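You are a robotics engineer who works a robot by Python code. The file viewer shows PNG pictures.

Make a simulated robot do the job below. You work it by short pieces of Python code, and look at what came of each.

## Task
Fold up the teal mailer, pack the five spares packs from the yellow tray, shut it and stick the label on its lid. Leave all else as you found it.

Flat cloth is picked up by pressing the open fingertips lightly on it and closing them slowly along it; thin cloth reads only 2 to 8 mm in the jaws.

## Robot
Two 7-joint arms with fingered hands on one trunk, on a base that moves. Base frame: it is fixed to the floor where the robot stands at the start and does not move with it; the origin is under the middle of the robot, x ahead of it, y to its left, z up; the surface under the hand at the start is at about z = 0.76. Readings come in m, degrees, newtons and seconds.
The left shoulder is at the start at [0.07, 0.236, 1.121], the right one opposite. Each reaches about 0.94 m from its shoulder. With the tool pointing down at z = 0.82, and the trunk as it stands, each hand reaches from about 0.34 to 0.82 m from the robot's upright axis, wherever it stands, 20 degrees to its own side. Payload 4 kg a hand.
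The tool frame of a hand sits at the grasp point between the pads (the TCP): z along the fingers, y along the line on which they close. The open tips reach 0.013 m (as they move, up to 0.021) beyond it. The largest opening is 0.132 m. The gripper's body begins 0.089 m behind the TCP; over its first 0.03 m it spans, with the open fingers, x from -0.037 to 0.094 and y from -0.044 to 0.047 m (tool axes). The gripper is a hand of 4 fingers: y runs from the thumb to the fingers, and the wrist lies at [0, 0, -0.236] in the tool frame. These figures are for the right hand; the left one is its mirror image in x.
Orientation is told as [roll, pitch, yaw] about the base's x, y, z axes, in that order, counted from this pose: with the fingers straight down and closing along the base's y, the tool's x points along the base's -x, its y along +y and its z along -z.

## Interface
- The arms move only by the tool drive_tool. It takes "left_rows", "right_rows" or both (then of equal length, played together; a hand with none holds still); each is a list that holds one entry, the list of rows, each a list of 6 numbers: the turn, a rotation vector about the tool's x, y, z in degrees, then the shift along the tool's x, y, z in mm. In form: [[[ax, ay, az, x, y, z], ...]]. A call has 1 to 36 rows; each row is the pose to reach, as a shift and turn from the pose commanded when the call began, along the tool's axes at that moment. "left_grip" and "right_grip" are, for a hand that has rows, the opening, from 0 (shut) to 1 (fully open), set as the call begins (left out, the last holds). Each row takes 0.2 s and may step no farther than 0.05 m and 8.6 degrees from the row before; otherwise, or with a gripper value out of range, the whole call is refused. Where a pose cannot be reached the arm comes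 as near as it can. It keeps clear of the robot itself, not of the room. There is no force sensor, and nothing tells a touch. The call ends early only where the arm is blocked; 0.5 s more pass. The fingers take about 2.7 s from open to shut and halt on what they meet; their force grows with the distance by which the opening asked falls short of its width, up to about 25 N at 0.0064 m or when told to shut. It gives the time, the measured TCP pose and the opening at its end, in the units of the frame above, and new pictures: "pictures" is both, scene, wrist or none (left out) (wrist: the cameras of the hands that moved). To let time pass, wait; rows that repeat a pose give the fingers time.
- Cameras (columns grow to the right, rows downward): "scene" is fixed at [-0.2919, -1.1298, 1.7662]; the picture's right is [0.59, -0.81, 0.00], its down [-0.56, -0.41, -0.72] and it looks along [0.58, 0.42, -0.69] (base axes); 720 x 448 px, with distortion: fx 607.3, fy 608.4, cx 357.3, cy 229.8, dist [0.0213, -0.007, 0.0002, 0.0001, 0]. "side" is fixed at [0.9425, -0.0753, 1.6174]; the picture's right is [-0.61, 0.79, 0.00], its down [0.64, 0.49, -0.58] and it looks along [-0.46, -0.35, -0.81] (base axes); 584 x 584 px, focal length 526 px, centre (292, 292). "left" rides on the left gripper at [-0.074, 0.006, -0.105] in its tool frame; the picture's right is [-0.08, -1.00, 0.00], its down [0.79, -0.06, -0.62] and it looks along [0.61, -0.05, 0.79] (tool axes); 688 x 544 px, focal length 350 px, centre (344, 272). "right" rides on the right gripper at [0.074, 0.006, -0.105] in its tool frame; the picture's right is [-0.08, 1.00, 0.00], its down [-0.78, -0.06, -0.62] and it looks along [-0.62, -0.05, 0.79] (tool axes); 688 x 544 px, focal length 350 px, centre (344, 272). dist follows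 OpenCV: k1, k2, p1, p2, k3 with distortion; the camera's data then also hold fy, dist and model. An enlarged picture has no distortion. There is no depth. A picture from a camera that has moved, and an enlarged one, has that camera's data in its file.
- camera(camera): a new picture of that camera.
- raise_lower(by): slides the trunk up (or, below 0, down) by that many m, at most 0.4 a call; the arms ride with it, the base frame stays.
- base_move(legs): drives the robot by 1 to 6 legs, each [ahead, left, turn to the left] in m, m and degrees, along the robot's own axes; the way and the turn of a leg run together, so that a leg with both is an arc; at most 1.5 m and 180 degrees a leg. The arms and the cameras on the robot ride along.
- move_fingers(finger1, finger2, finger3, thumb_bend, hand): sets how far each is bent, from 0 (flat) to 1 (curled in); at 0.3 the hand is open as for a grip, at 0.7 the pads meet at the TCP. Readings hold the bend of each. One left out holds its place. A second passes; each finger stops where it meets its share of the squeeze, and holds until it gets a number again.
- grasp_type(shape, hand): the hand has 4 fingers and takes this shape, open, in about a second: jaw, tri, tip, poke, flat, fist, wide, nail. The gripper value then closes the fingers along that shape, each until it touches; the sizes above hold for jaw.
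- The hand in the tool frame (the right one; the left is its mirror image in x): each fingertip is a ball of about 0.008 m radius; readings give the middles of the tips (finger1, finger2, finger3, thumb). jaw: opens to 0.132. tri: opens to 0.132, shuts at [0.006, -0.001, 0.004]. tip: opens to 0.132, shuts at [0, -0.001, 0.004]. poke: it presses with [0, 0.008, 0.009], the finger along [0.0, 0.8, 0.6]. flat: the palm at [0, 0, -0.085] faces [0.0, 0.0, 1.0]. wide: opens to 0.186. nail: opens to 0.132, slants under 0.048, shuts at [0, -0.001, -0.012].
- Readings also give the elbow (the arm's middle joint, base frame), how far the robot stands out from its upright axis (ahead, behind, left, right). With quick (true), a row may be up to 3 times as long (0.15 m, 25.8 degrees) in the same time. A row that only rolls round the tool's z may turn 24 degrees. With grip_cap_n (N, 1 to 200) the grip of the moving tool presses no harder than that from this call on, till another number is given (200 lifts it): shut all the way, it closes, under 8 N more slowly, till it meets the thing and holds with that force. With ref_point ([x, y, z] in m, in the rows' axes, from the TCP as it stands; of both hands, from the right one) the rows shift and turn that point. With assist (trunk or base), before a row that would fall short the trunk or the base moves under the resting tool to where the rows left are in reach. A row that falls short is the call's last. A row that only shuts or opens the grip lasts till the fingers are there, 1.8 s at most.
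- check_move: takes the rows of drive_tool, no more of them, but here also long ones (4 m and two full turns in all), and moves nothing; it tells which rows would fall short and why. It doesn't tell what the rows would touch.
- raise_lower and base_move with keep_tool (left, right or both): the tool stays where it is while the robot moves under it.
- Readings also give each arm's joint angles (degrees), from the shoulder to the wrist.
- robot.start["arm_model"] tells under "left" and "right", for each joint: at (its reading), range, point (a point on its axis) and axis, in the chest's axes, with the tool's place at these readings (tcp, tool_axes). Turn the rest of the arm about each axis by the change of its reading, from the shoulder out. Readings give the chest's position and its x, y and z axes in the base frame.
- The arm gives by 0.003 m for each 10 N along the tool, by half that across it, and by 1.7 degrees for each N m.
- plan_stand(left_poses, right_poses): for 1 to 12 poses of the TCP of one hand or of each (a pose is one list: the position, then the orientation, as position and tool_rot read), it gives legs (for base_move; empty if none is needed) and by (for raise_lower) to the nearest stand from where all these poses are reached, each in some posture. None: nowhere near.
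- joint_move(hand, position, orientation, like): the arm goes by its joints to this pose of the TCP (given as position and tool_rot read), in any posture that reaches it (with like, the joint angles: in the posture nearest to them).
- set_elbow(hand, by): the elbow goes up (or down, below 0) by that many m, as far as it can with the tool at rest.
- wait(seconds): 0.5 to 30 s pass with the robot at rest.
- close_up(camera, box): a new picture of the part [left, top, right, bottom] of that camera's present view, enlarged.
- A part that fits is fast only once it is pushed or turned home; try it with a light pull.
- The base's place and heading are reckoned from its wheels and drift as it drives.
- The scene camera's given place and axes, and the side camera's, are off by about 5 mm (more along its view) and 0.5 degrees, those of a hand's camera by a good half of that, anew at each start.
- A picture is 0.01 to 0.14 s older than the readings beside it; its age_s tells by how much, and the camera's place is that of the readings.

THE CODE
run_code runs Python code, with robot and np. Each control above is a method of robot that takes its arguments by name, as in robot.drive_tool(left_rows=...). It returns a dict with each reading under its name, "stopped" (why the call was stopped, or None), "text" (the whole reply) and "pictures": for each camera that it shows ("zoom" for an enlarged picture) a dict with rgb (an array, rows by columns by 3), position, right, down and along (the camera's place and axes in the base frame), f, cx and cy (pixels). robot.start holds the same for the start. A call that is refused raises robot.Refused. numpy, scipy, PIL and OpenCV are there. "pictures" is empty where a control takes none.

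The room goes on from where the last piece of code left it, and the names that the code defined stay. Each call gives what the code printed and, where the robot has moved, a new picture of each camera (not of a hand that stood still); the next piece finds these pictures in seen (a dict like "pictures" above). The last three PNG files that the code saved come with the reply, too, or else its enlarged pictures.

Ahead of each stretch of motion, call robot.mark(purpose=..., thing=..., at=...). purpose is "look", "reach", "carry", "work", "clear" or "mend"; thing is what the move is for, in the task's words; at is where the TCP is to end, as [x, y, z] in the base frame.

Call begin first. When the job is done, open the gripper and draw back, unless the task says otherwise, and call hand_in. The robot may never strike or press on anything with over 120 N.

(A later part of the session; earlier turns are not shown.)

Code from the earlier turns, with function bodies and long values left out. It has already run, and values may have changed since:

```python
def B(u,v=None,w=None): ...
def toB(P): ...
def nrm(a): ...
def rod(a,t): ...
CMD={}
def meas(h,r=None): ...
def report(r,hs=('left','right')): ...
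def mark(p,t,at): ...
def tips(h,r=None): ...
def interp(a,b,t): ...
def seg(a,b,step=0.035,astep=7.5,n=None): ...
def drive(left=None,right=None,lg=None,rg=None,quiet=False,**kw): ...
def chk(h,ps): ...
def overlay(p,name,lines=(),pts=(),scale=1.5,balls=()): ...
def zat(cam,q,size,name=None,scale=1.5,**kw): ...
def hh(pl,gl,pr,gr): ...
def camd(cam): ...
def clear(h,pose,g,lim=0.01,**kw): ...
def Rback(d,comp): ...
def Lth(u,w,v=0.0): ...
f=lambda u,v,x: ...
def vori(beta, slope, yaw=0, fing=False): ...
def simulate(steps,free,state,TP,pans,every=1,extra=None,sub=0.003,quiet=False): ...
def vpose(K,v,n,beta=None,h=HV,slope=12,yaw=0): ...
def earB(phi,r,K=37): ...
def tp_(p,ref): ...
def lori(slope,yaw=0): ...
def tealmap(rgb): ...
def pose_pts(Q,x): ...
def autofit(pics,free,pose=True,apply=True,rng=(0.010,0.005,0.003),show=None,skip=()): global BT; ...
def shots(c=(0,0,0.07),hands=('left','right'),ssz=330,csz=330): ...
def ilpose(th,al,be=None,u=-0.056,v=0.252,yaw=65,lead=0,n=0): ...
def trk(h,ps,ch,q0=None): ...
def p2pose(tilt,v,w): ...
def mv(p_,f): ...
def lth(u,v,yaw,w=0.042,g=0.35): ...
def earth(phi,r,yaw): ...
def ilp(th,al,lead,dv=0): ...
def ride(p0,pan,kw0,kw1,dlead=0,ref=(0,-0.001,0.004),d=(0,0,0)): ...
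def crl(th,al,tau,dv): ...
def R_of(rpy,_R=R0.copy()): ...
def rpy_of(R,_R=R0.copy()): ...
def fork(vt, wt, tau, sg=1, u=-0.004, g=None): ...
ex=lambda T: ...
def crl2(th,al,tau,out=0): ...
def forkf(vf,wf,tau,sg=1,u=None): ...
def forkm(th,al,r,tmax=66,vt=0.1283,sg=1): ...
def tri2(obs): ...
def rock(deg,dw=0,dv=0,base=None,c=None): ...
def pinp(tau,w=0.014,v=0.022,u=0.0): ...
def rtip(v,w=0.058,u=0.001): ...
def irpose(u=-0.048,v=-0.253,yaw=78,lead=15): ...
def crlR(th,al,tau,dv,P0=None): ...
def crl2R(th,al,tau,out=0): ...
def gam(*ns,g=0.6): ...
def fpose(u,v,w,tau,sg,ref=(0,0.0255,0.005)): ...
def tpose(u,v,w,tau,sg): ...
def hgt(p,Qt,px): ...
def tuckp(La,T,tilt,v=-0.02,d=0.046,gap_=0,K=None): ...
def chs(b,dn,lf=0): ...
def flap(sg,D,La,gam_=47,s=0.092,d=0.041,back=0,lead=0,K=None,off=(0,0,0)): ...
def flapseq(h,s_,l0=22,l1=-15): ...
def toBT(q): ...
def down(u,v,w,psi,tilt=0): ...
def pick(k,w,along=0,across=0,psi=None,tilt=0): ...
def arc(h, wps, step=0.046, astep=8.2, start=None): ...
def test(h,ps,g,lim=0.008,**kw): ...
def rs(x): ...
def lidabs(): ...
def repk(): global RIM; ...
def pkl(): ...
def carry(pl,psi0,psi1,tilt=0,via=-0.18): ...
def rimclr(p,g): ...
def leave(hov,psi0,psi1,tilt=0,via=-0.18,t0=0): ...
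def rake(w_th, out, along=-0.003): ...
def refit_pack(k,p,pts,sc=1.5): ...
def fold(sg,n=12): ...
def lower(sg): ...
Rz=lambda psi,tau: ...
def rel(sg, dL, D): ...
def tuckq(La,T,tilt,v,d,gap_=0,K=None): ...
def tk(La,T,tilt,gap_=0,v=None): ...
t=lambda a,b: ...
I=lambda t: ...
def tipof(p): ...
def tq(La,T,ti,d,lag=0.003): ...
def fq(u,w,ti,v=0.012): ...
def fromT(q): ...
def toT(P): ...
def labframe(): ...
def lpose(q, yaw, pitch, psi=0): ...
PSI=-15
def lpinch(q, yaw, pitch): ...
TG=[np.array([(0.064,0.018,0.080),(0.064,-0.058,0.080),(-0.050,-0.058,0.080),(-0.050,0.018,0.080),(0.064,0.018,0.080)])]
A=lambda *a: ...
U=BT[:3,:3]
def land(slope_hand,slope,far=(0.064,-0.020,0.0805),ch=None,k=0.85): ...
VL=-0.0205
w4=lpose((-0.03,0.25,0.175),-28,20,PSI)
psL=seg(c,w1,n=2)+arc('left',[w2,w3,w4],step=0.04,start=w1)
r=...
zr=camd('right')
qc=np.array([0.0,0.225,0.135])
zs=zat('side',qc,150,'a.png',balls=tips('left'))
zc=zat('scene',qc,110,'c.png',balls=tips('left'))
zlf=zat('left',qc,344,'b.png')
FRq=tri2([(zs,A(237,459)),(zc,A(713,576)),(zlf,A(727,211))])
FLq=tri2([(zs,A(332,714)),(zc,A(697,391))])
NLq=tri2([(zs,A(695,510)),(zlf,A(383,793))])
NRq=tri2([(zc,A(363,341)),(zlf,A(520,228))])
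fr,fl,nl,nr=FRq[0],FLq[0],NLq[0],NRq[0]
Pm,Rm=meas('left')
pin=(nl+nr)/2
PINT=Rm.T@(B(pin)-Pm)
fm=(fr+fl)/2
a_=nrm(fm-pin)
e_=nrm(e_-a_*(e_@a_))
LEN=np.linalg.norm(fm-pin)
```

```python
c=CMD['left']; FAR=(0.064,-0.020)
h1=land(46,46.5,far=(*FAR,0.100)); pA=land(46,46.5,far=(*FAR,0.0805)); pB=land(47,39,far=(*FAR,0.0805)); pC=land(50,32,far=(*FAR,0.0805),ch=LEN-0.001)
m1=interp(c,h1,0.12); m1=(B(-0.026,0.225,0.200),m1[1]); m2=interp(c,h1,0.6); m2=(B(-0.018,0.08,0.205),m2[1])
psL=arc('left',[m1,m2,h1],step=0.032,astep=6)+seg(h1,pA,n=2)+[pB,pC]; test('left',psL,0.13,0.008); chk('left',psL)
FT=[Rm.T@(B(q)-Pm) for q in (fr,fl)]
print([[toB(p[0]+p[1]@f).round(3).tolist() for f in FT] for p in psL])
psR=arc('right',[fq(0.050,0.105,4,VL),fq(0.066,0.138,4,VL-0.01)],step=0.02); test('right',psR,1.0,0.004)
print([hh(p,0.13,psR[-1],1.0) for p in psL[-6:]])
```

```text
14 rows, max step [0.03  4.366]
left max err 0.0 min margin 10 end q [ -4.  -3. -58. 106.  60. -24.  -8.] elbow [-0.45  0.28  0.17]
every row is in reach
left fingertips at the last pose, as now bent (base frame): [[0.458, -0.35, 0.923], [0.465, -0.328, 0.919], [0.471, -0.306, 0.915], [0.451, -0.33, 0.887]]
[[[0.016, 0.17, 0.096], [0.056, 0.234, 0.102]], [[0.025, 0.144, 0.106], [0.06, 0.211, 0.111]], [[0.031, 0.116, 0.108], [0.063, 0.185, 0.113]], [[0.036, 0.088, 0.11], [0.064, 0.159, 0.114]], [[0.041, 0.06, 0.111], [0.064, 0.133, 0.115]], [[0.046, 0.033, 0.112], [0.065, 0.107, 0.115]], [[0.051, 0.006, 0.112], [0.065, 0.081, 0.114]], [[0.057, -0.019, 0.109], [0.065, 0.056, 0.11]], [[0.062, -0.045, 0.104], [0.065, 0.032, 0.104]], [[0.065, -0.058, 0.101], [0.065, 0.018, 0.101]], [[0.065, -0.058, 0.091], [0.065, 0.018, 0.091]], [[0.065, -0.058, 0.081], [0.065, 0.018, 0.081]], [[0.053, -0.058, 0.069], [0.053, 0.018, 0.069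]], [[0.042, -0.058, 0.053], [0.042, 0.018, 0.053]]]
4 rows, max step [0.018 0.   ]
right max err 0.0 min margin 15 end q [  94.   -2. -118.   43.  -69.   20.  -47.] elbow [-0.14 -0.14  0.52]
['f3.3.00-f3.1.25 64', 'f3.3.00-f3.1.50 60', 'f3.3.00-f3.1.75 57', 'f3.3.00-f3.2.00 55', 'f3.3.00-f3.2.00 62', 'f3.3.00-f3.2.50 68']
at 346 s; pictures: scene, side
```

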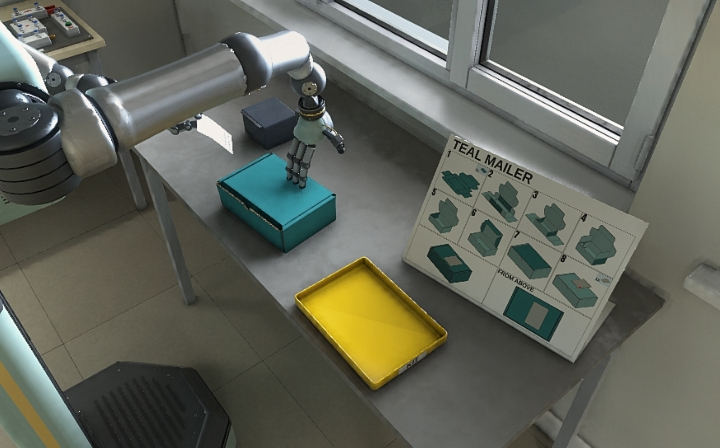

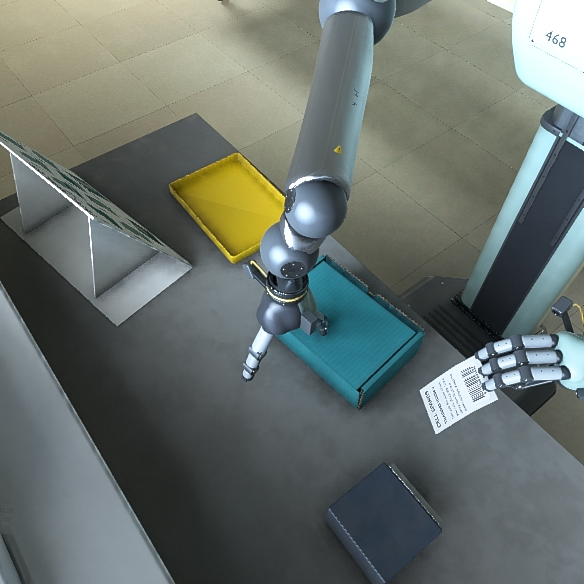

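```python
mark('mend','label',pC[0])
r=drive(left=psL,right=psR); print(tips('left'))
zs=zat('side',(0.02,-0.02,0.10),190,'a.png',lines=TG); zc=zat('scene',(0.02,-0.02,0.10),150,'c.png',lines=TG); zlf=camd('left'); overlay(zlf,'b.png',lines=TG); gam('b.png'); zr=camd('right')
```

```text
left B=[-0.0316 -0.0176  0.1502] w=0.0171 q=[  1   0 -64 107  66 -27  -6] err(mm)=[-1.9  0.7  2.2] 0.0deg
right B=[ 0.1387 -0.0295  0.1482] w=0.1320 q=[  97   -3 -126   48  -63   26  -40] err(mm)=[-0.3  1.   0.1] 0.3deg
[[-0.0235 -0.039   0.1682]
 [-0.0204 -0.0162  0.165 ]
 [-0.0193  0.0063  0.1613]
 [-0.0341 -0.0196  0.1311]]
at 350 s; pictures: scene, right, left, side, a.png, c.png, b.png
```

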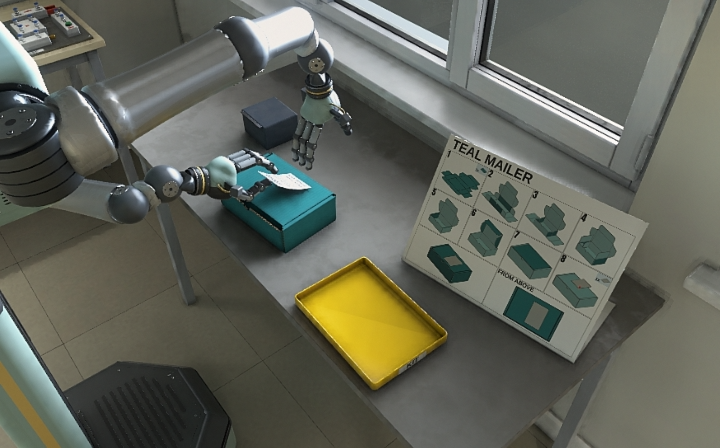

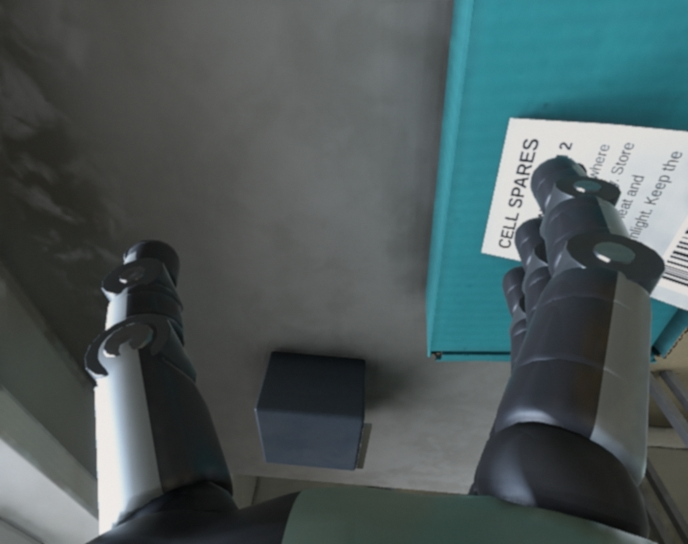

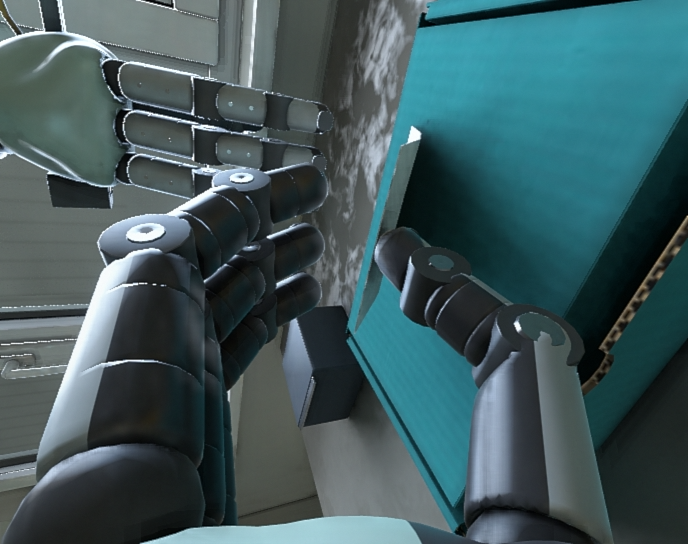

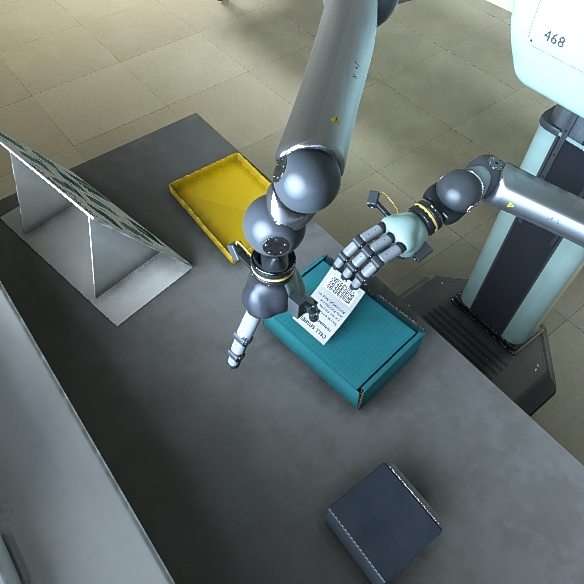

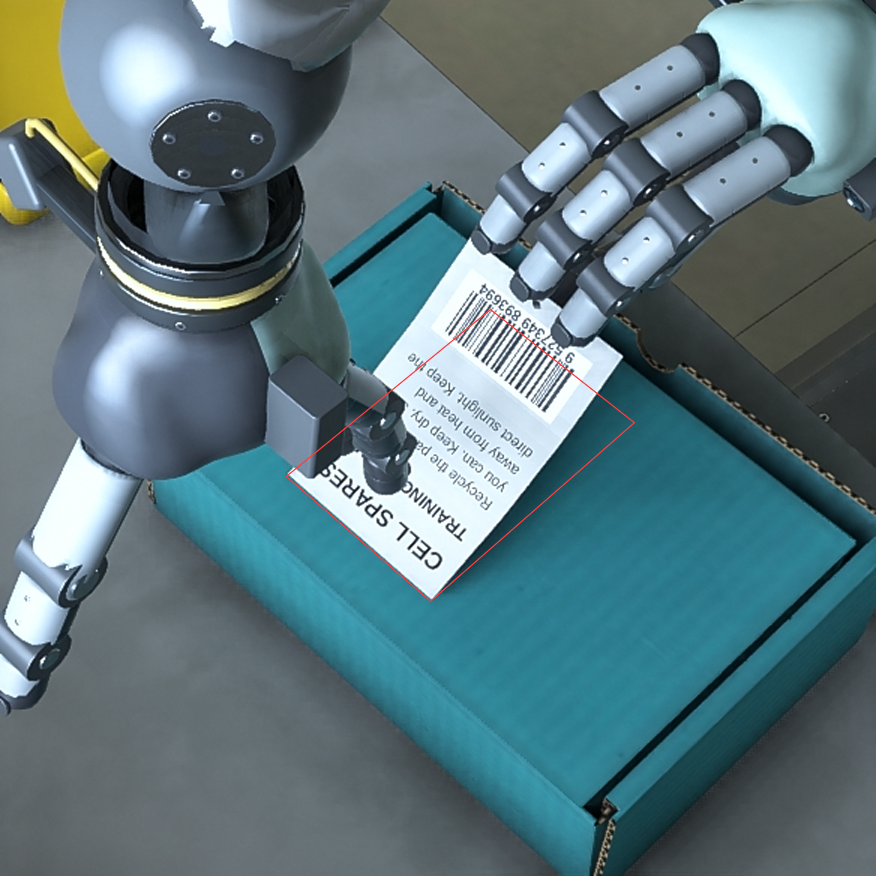

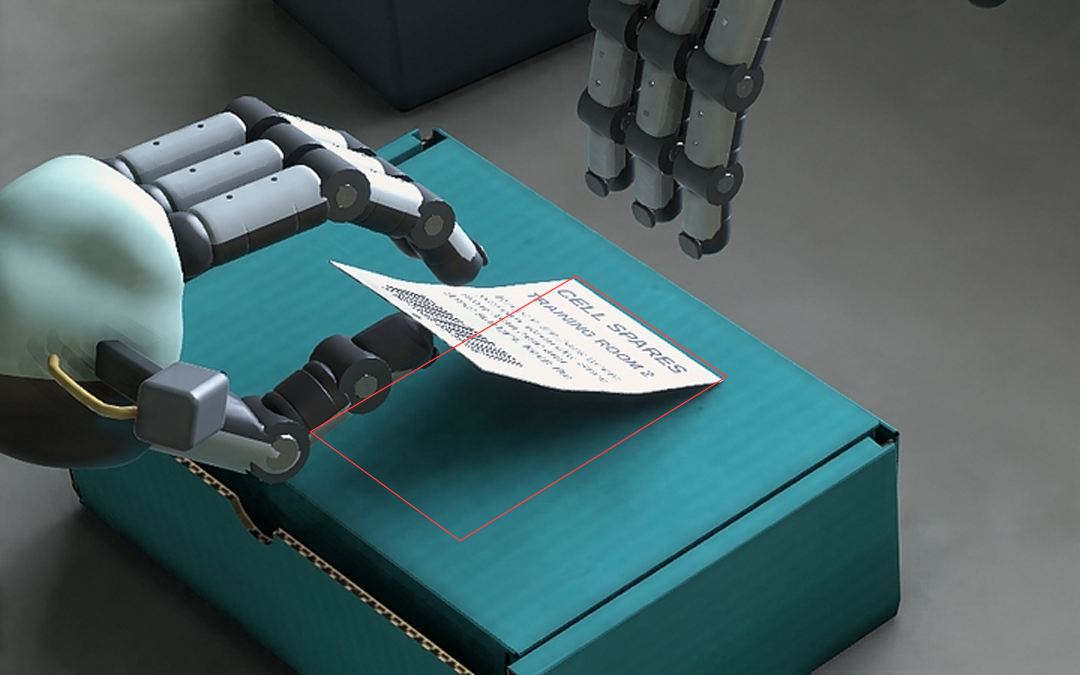

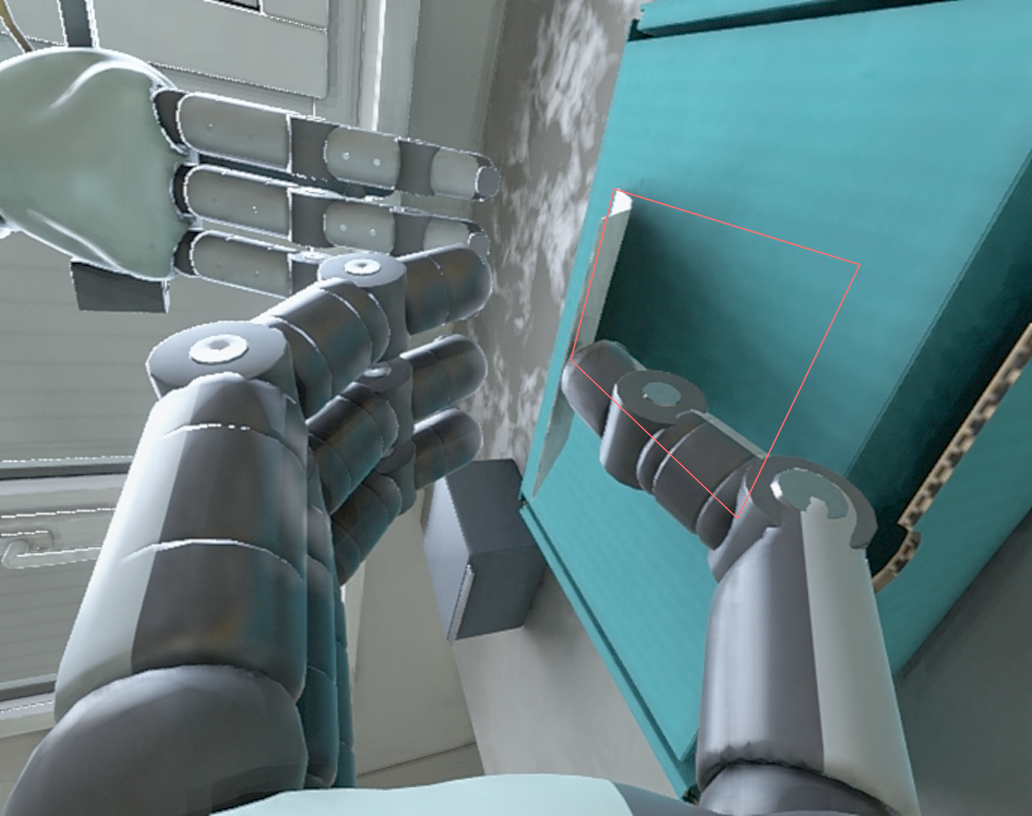

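```python
c=CMD['left']; pD=(c[0]+U@[0.0005,0,-0.0125],c[1]); print(clear('left',pD,0.13,0.02))
psR=arc('right',[fq(0.050,0.112,4,VL),fq(0.045,0.096,4,VL)],step=0.018)+[fq(0.045,0.088,4,VL),fq(0.045,0.083,4,VL),fq(0.045,0.080,4,VL)]
psL=seg(c,pD,n=3)
mark('work','label on the lid',psR[-1][0])
r=drive(left=psL,right=psR); print(tips('left'),tips('right'),np.round(r['right_fingertips'],4))
zs=zat('side',(0.02,-0.02,0.10),190,'a.png',lines=TG); zc=zat('scene',(0.02,-0.02,0.10),150,'c.png',lines=TG); zlf=camd('left'); overlay(zlf,'b.png',lines=TG); gam('b.png'); zr=camd('right')
```

```text
F:th.1.00 15, L:th.1.50 20, T:th.1.50 20
left B=[-0.0294 -0.0173  0.1352] w=0.0165 q=[  0   1 -64 104  65 -26  -3] err(mm)=[-0.2  0.9 -0.3] 0.0deg
right B=[ 0.1176 -0.0214  0.0951] w=0.1320 q=[  92   -2 -125   51  -60   20  -38] err(mm)=[-0.4 -0.9  5. ] 0.6deg
[[-0.0213 -0.0387  0.1532]
 [-0.0182 -0.016   0.15  ]
 [-0.0172  0.0065  0.1463]
 [-0.0319 -0.0194  0.1161]] [[ 0.044  -0.0447  0.086 ]
 [ 0.0441 -0.0216  0.0864]
 [ 0.0438  0.0011  0.0852]
 [ 0.1944 -0.0212  0.096 ]] [[ 0.023   0.0741  0.0048]
 [-0.0001  0.0739  0.0043]
 [-0.0228  0.0742  0.0055]
 [ 0.     -0.0767  0.0037]]
at 352 s; pictures: scene, right, left, side, a.png, c.png, b.png
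```

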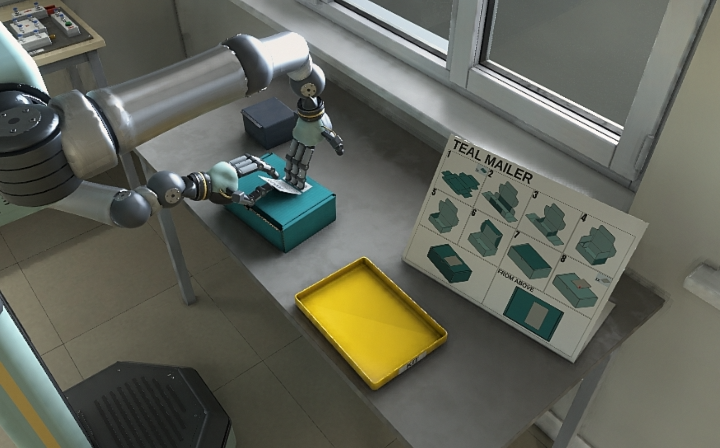

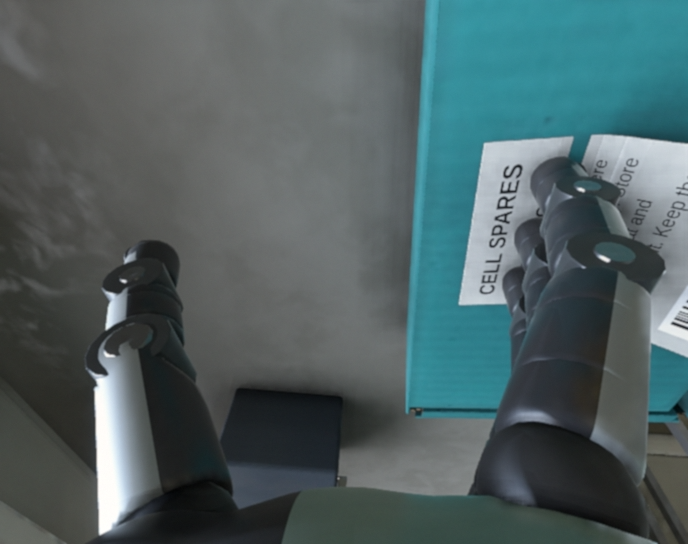

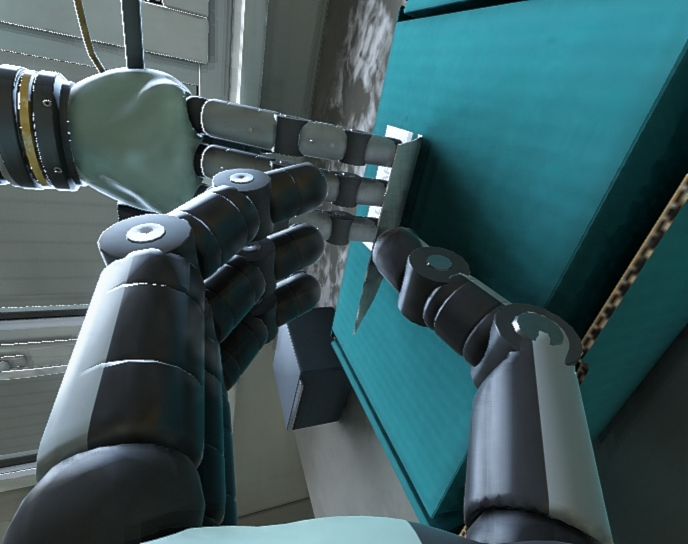

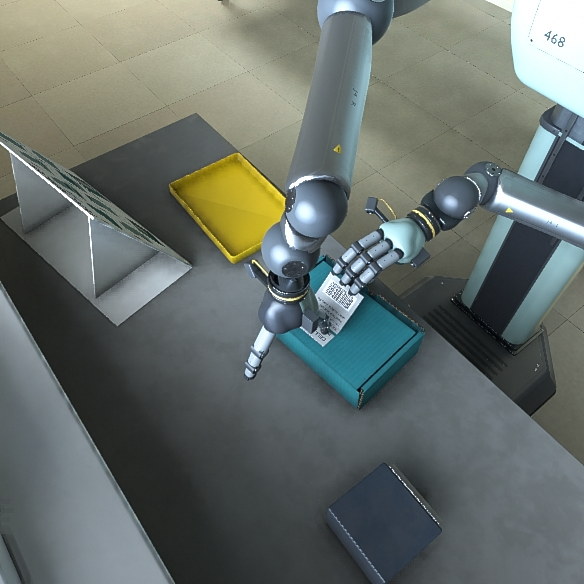

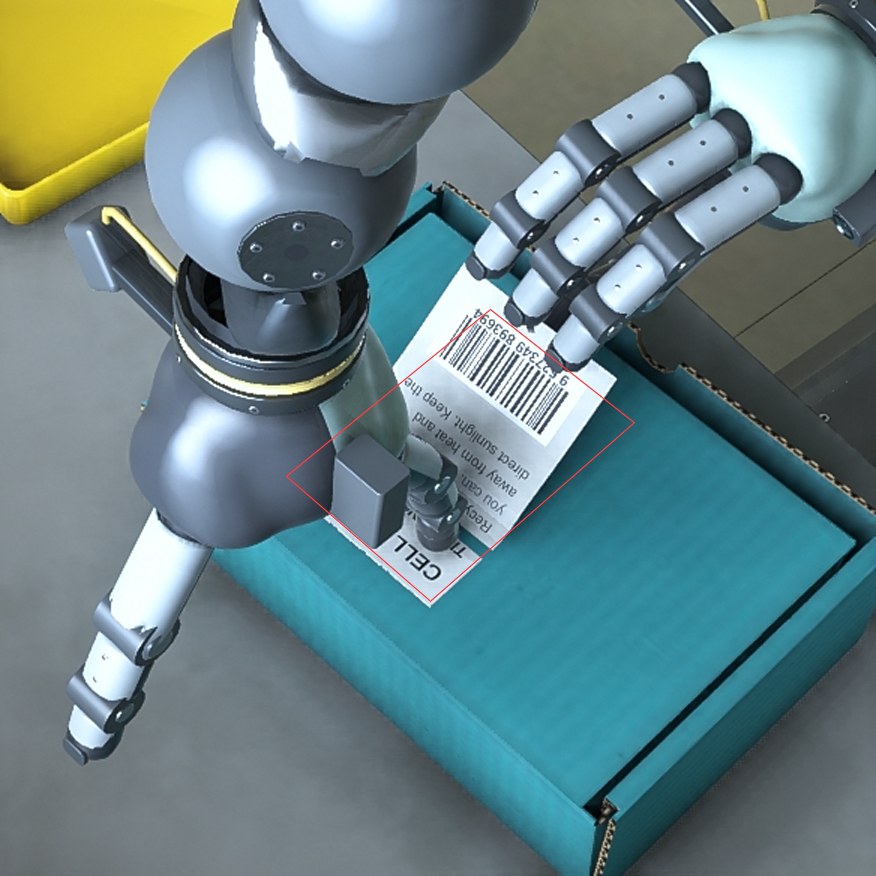

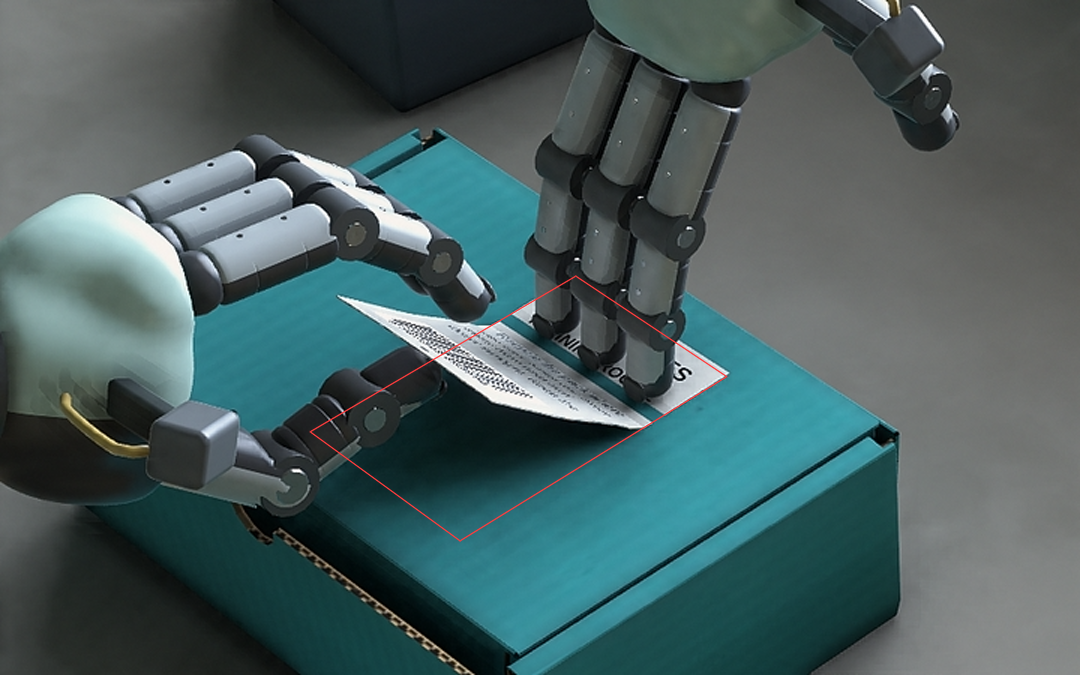

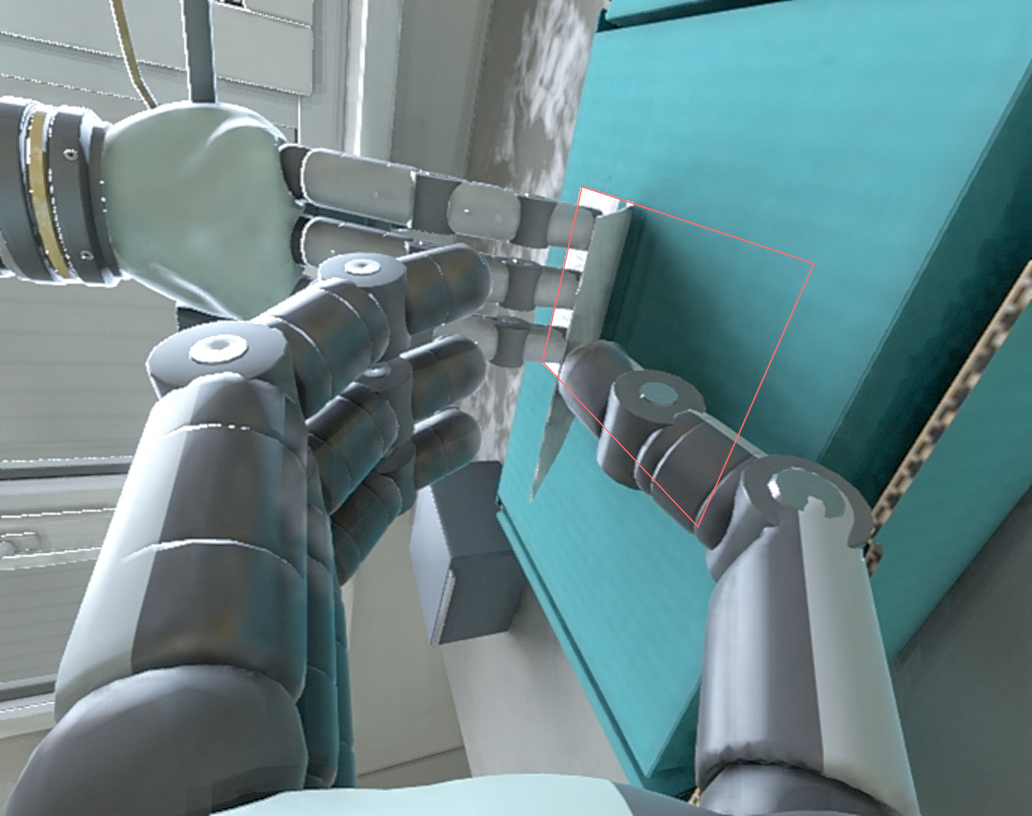

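```python
c=CMD['left']; pE=(c[0]+U@[-0.032,0.001,-0.002],c[1]); print(clear('left',pE,0.13,0.02))
mark('clear','label',pE[0])
r=drive(left=seg(c,pE,n=3)); report(r,('right',)); print(tips('left'),tips('right'))
zs=zat('side',(0.02,-0.02,0.10),190,'a.png',lines=TG); zc=zat('scene',(0.02,-0.02,0.10),150,'c.png',lines=TG); zlf=camd('left'); overlay(zlf,'b.png',lines=TG); gam('b.png'); zr=camd('right')
```

```text
left B=[-0.0626 -0.0162  0.1336] w=0.0177 q=[ -3   1 -66 106  67 -23  -5] err(mm)=[-1.4  1.1  0.1] 0.0deg
right B=[ 0.1154 -0.0218  0.0943] w=0.1319 q=[  92   -2 -125   51  -61   20  -38] err(mm)=[-2.5 -1.3  4.2] 0.9deg
[[-0.0545 -0.0376  0.1516]
 [-0.0514 -0.0148  0.1484]
 [-0.0504  0.0076  0.1447]
 [-0.066  -0.0187  0.1162]] [[ 0.0417 -0.0449  0.0855]
 [ 0.0412 -0.0211  0.0853]
 [ 0.0408  0.0013  0.085 ]
 [ 0.1922 -0.0217  0.0948]]
at 353 s; pictures: scene, left, side, a.png, c.png, b.png
```

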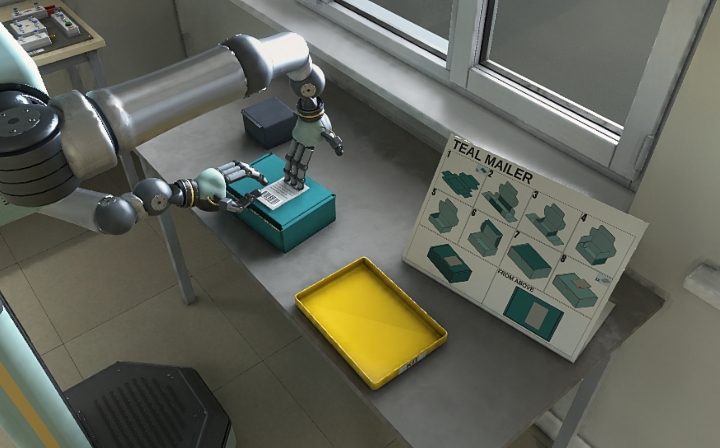

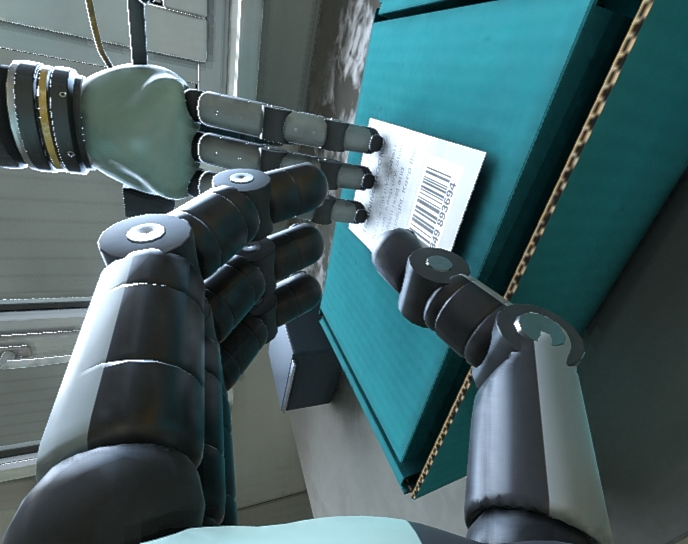

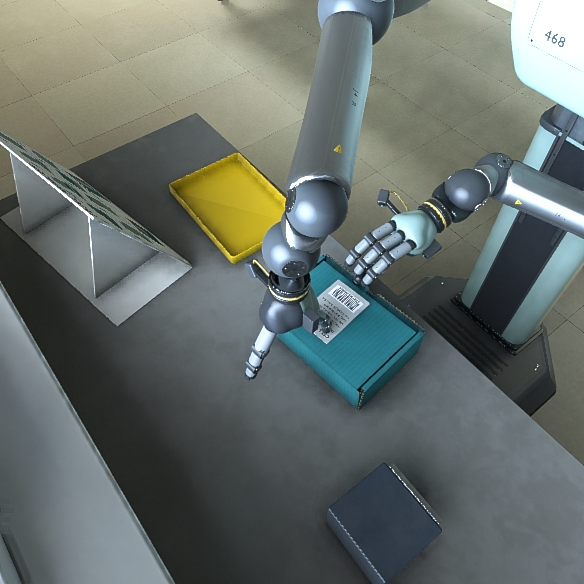

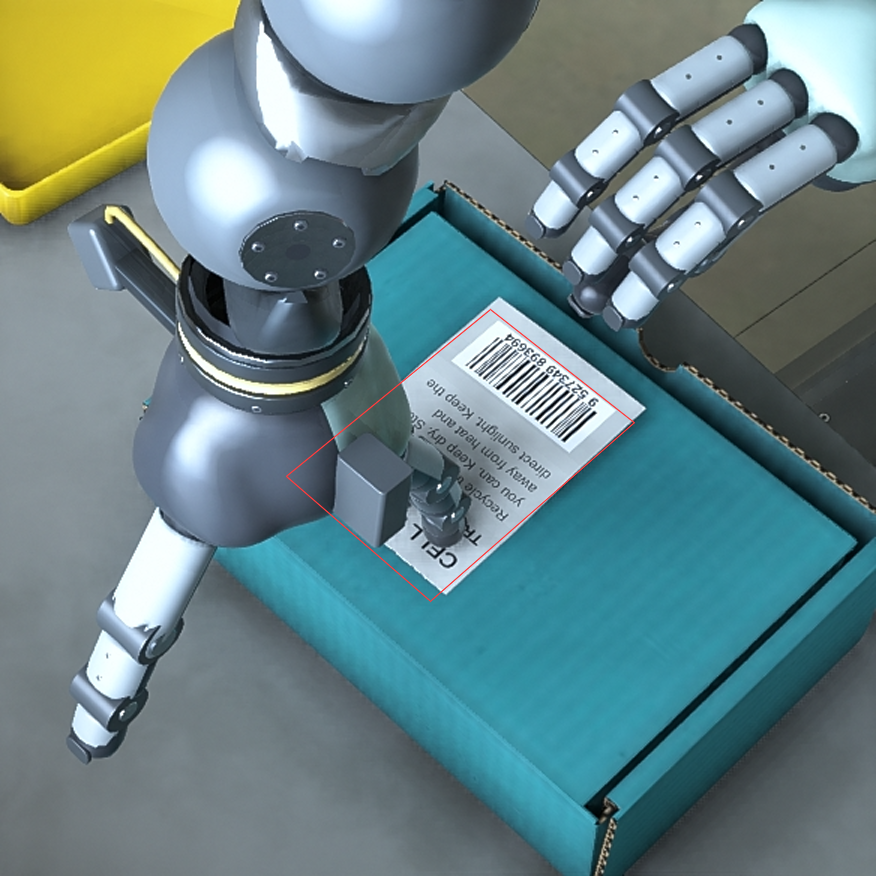

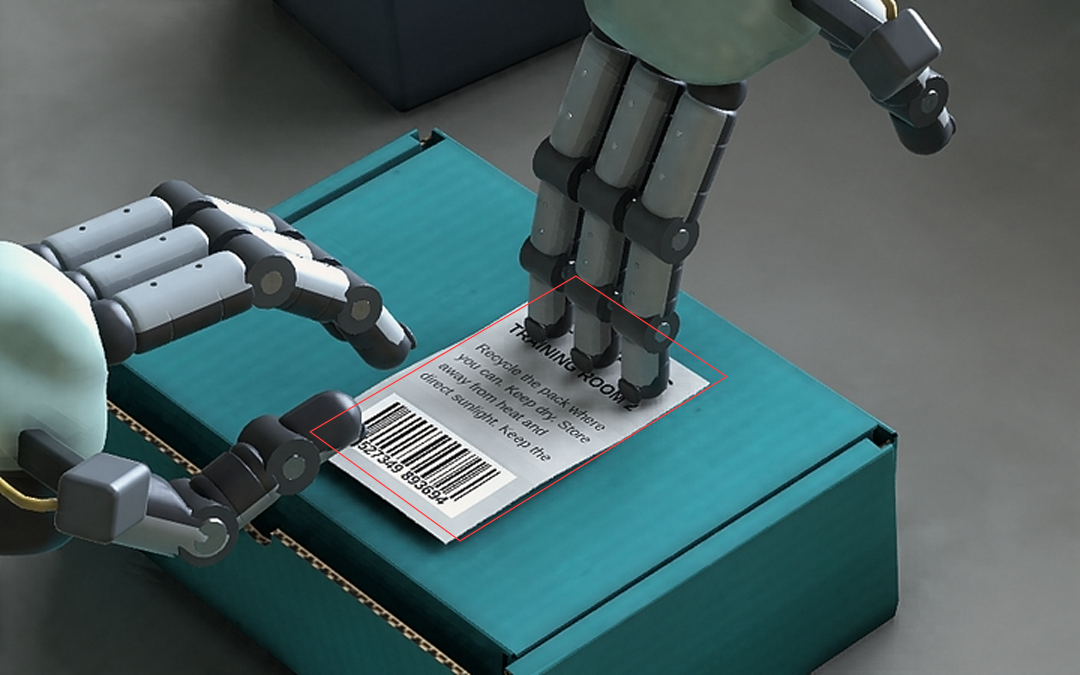

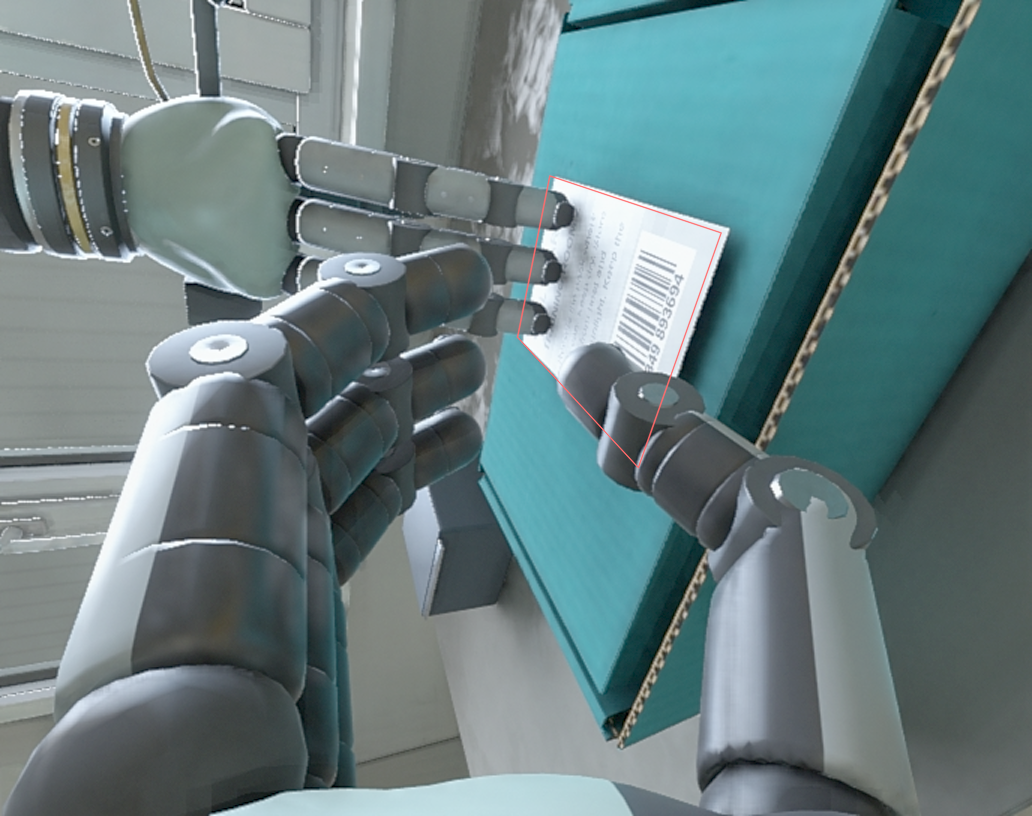

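```python
c=CMD['left']
w2=(B(-0.078,0.012,0.156),rod([0,0,1.],np.radians(-5))@c[1]); w3=lpose((-0.072,0.11,0.185),-16,18,PSI); w4=lpose((-0.03,0.26,0.19),-28,20,PSI)
psL=arc('left',[w2,w3,w4],step=0.036); test('left',psL,0.13,0.008); chk('left',psL)
gs=[min(1.0,round(0.13+0.074*(i+1),2)) for i in range(len(psL))]
print([clear('left',p,g,0.015) for p,g in zip(psL,gs)])
def dab(u0,u1,w=0.080,v=-0.0195,ti=4):
    return [fq(u0,0.091,ti,v),fq((u0+u1)/2,0.098,ti,v),fq(u1,0.092,ti,v),fq(u1,0.084,ti,v),fq(u1,w,ti,v),fq(u1,w,ti,v)]
psR=dab(0.044,0.016)+dab(0.016,-0.0125); test('right',psR,1.0,-0.02)
print([hh(psL[min(i,len(psL)-1)],gs[min(i,len(gs)-1)],p,1.0) for i,p in enumerate(psR)])
```

```text
10 rows, max step [0.032 6.311]
left max err 0.0 min margin 8 end q [  0.  83. -49. 129.  17.  -5.  61.] elbow [-0.38  0.66  0.45]
every row is in reach
left fingertips at the last pose, as now bent (base frame): [[0.484, -0.074, 0.963], [0.502, -0.06, 0.961], [0.519, -0.044, 0.959], [0.491, -0.05, 0.929]]
['', '', '', '', '', '', '', '', '', '']
12 rows, max step [0.016 0.   ]
right max err 0.0 min margin 15 end q [  88.    9. -110.   69.  -68.    2.  -35.] elbow [-0.15 -0.21  0.49]
['f3.3.00-f3.1.50 96', 'f2.3.00-f3.1.00 95', 'f2.3.00-f3.1.00 99', 'f1.3.00-palm 112', 'f1.3.00-palm 127', 'f1.3.00-palm 145', 'f1.3.00-box 161', 'f1.3.00-box 169', 'f1.3.00-box 183', 'f1.3.00-box 196', 'f1.3.00-box 196', 'f1.3.00-box 196']
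at 353 s; pictures: scene, side
```

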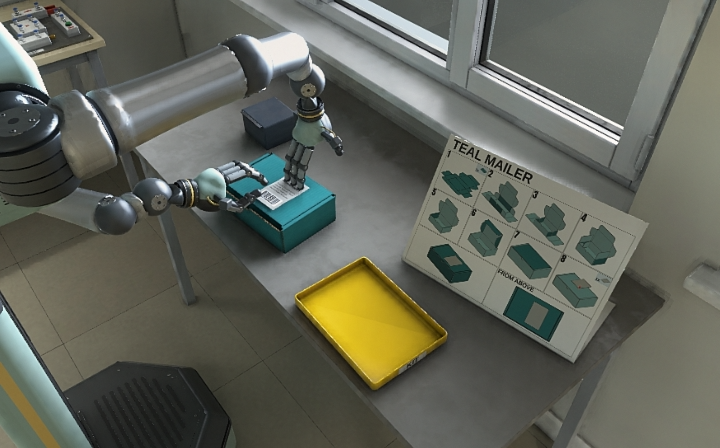

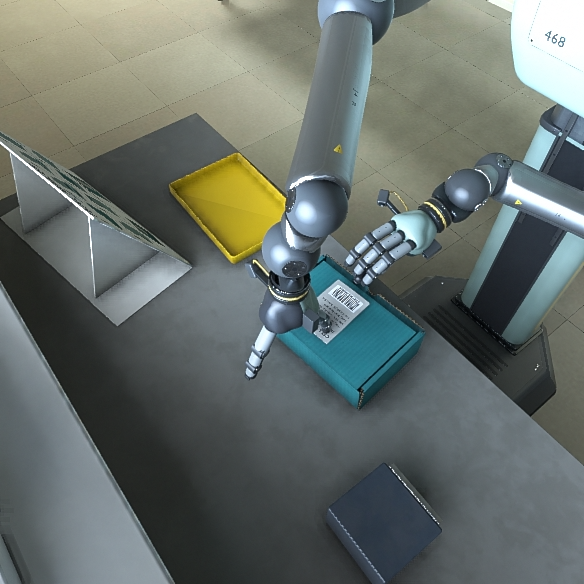

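```python
psR=dab(0.044,0.016,v=-0.018)+dab(0.016,-0.0125,v=-0.018)
mark('work','label on the lid',psR[-1][0])
r=drive(left=psL,right=psR,lg=1.0); print(tips('right'))
zs=zat('side',(0.0,-0.02,0.09),190,'a.png',lines=TG); zc=zat('scene',(0.0,-0.02,0.07),150,'c.png'); zr=camd('right'); overlay(zr,'b.png')
```

```text
left B=[-0.0307  0.2621  0.1905] w=0.1321 q=[  4  85 -54 129  19  -4  61] err(mm)=[-0.7  2.1  0.5] 0.5deg
right B=[ 0.0598 -0.0171  0.0938] w=0.1318 q=[  94    7 -120   72  -61    9  -29] err(mm)=[-0.7  0.9  3.7] 0.3deg
[[-0.0139 -0.0399  0.0842]
 [-0.0137 -0.0175  0.0844]
 [-0.0138  0.0062  0.0837]
 [ 0.1366 -0.0173  0.0951]]
at 356 s; pictures: scene, right, left, side, a.png, c.png, b.png
```

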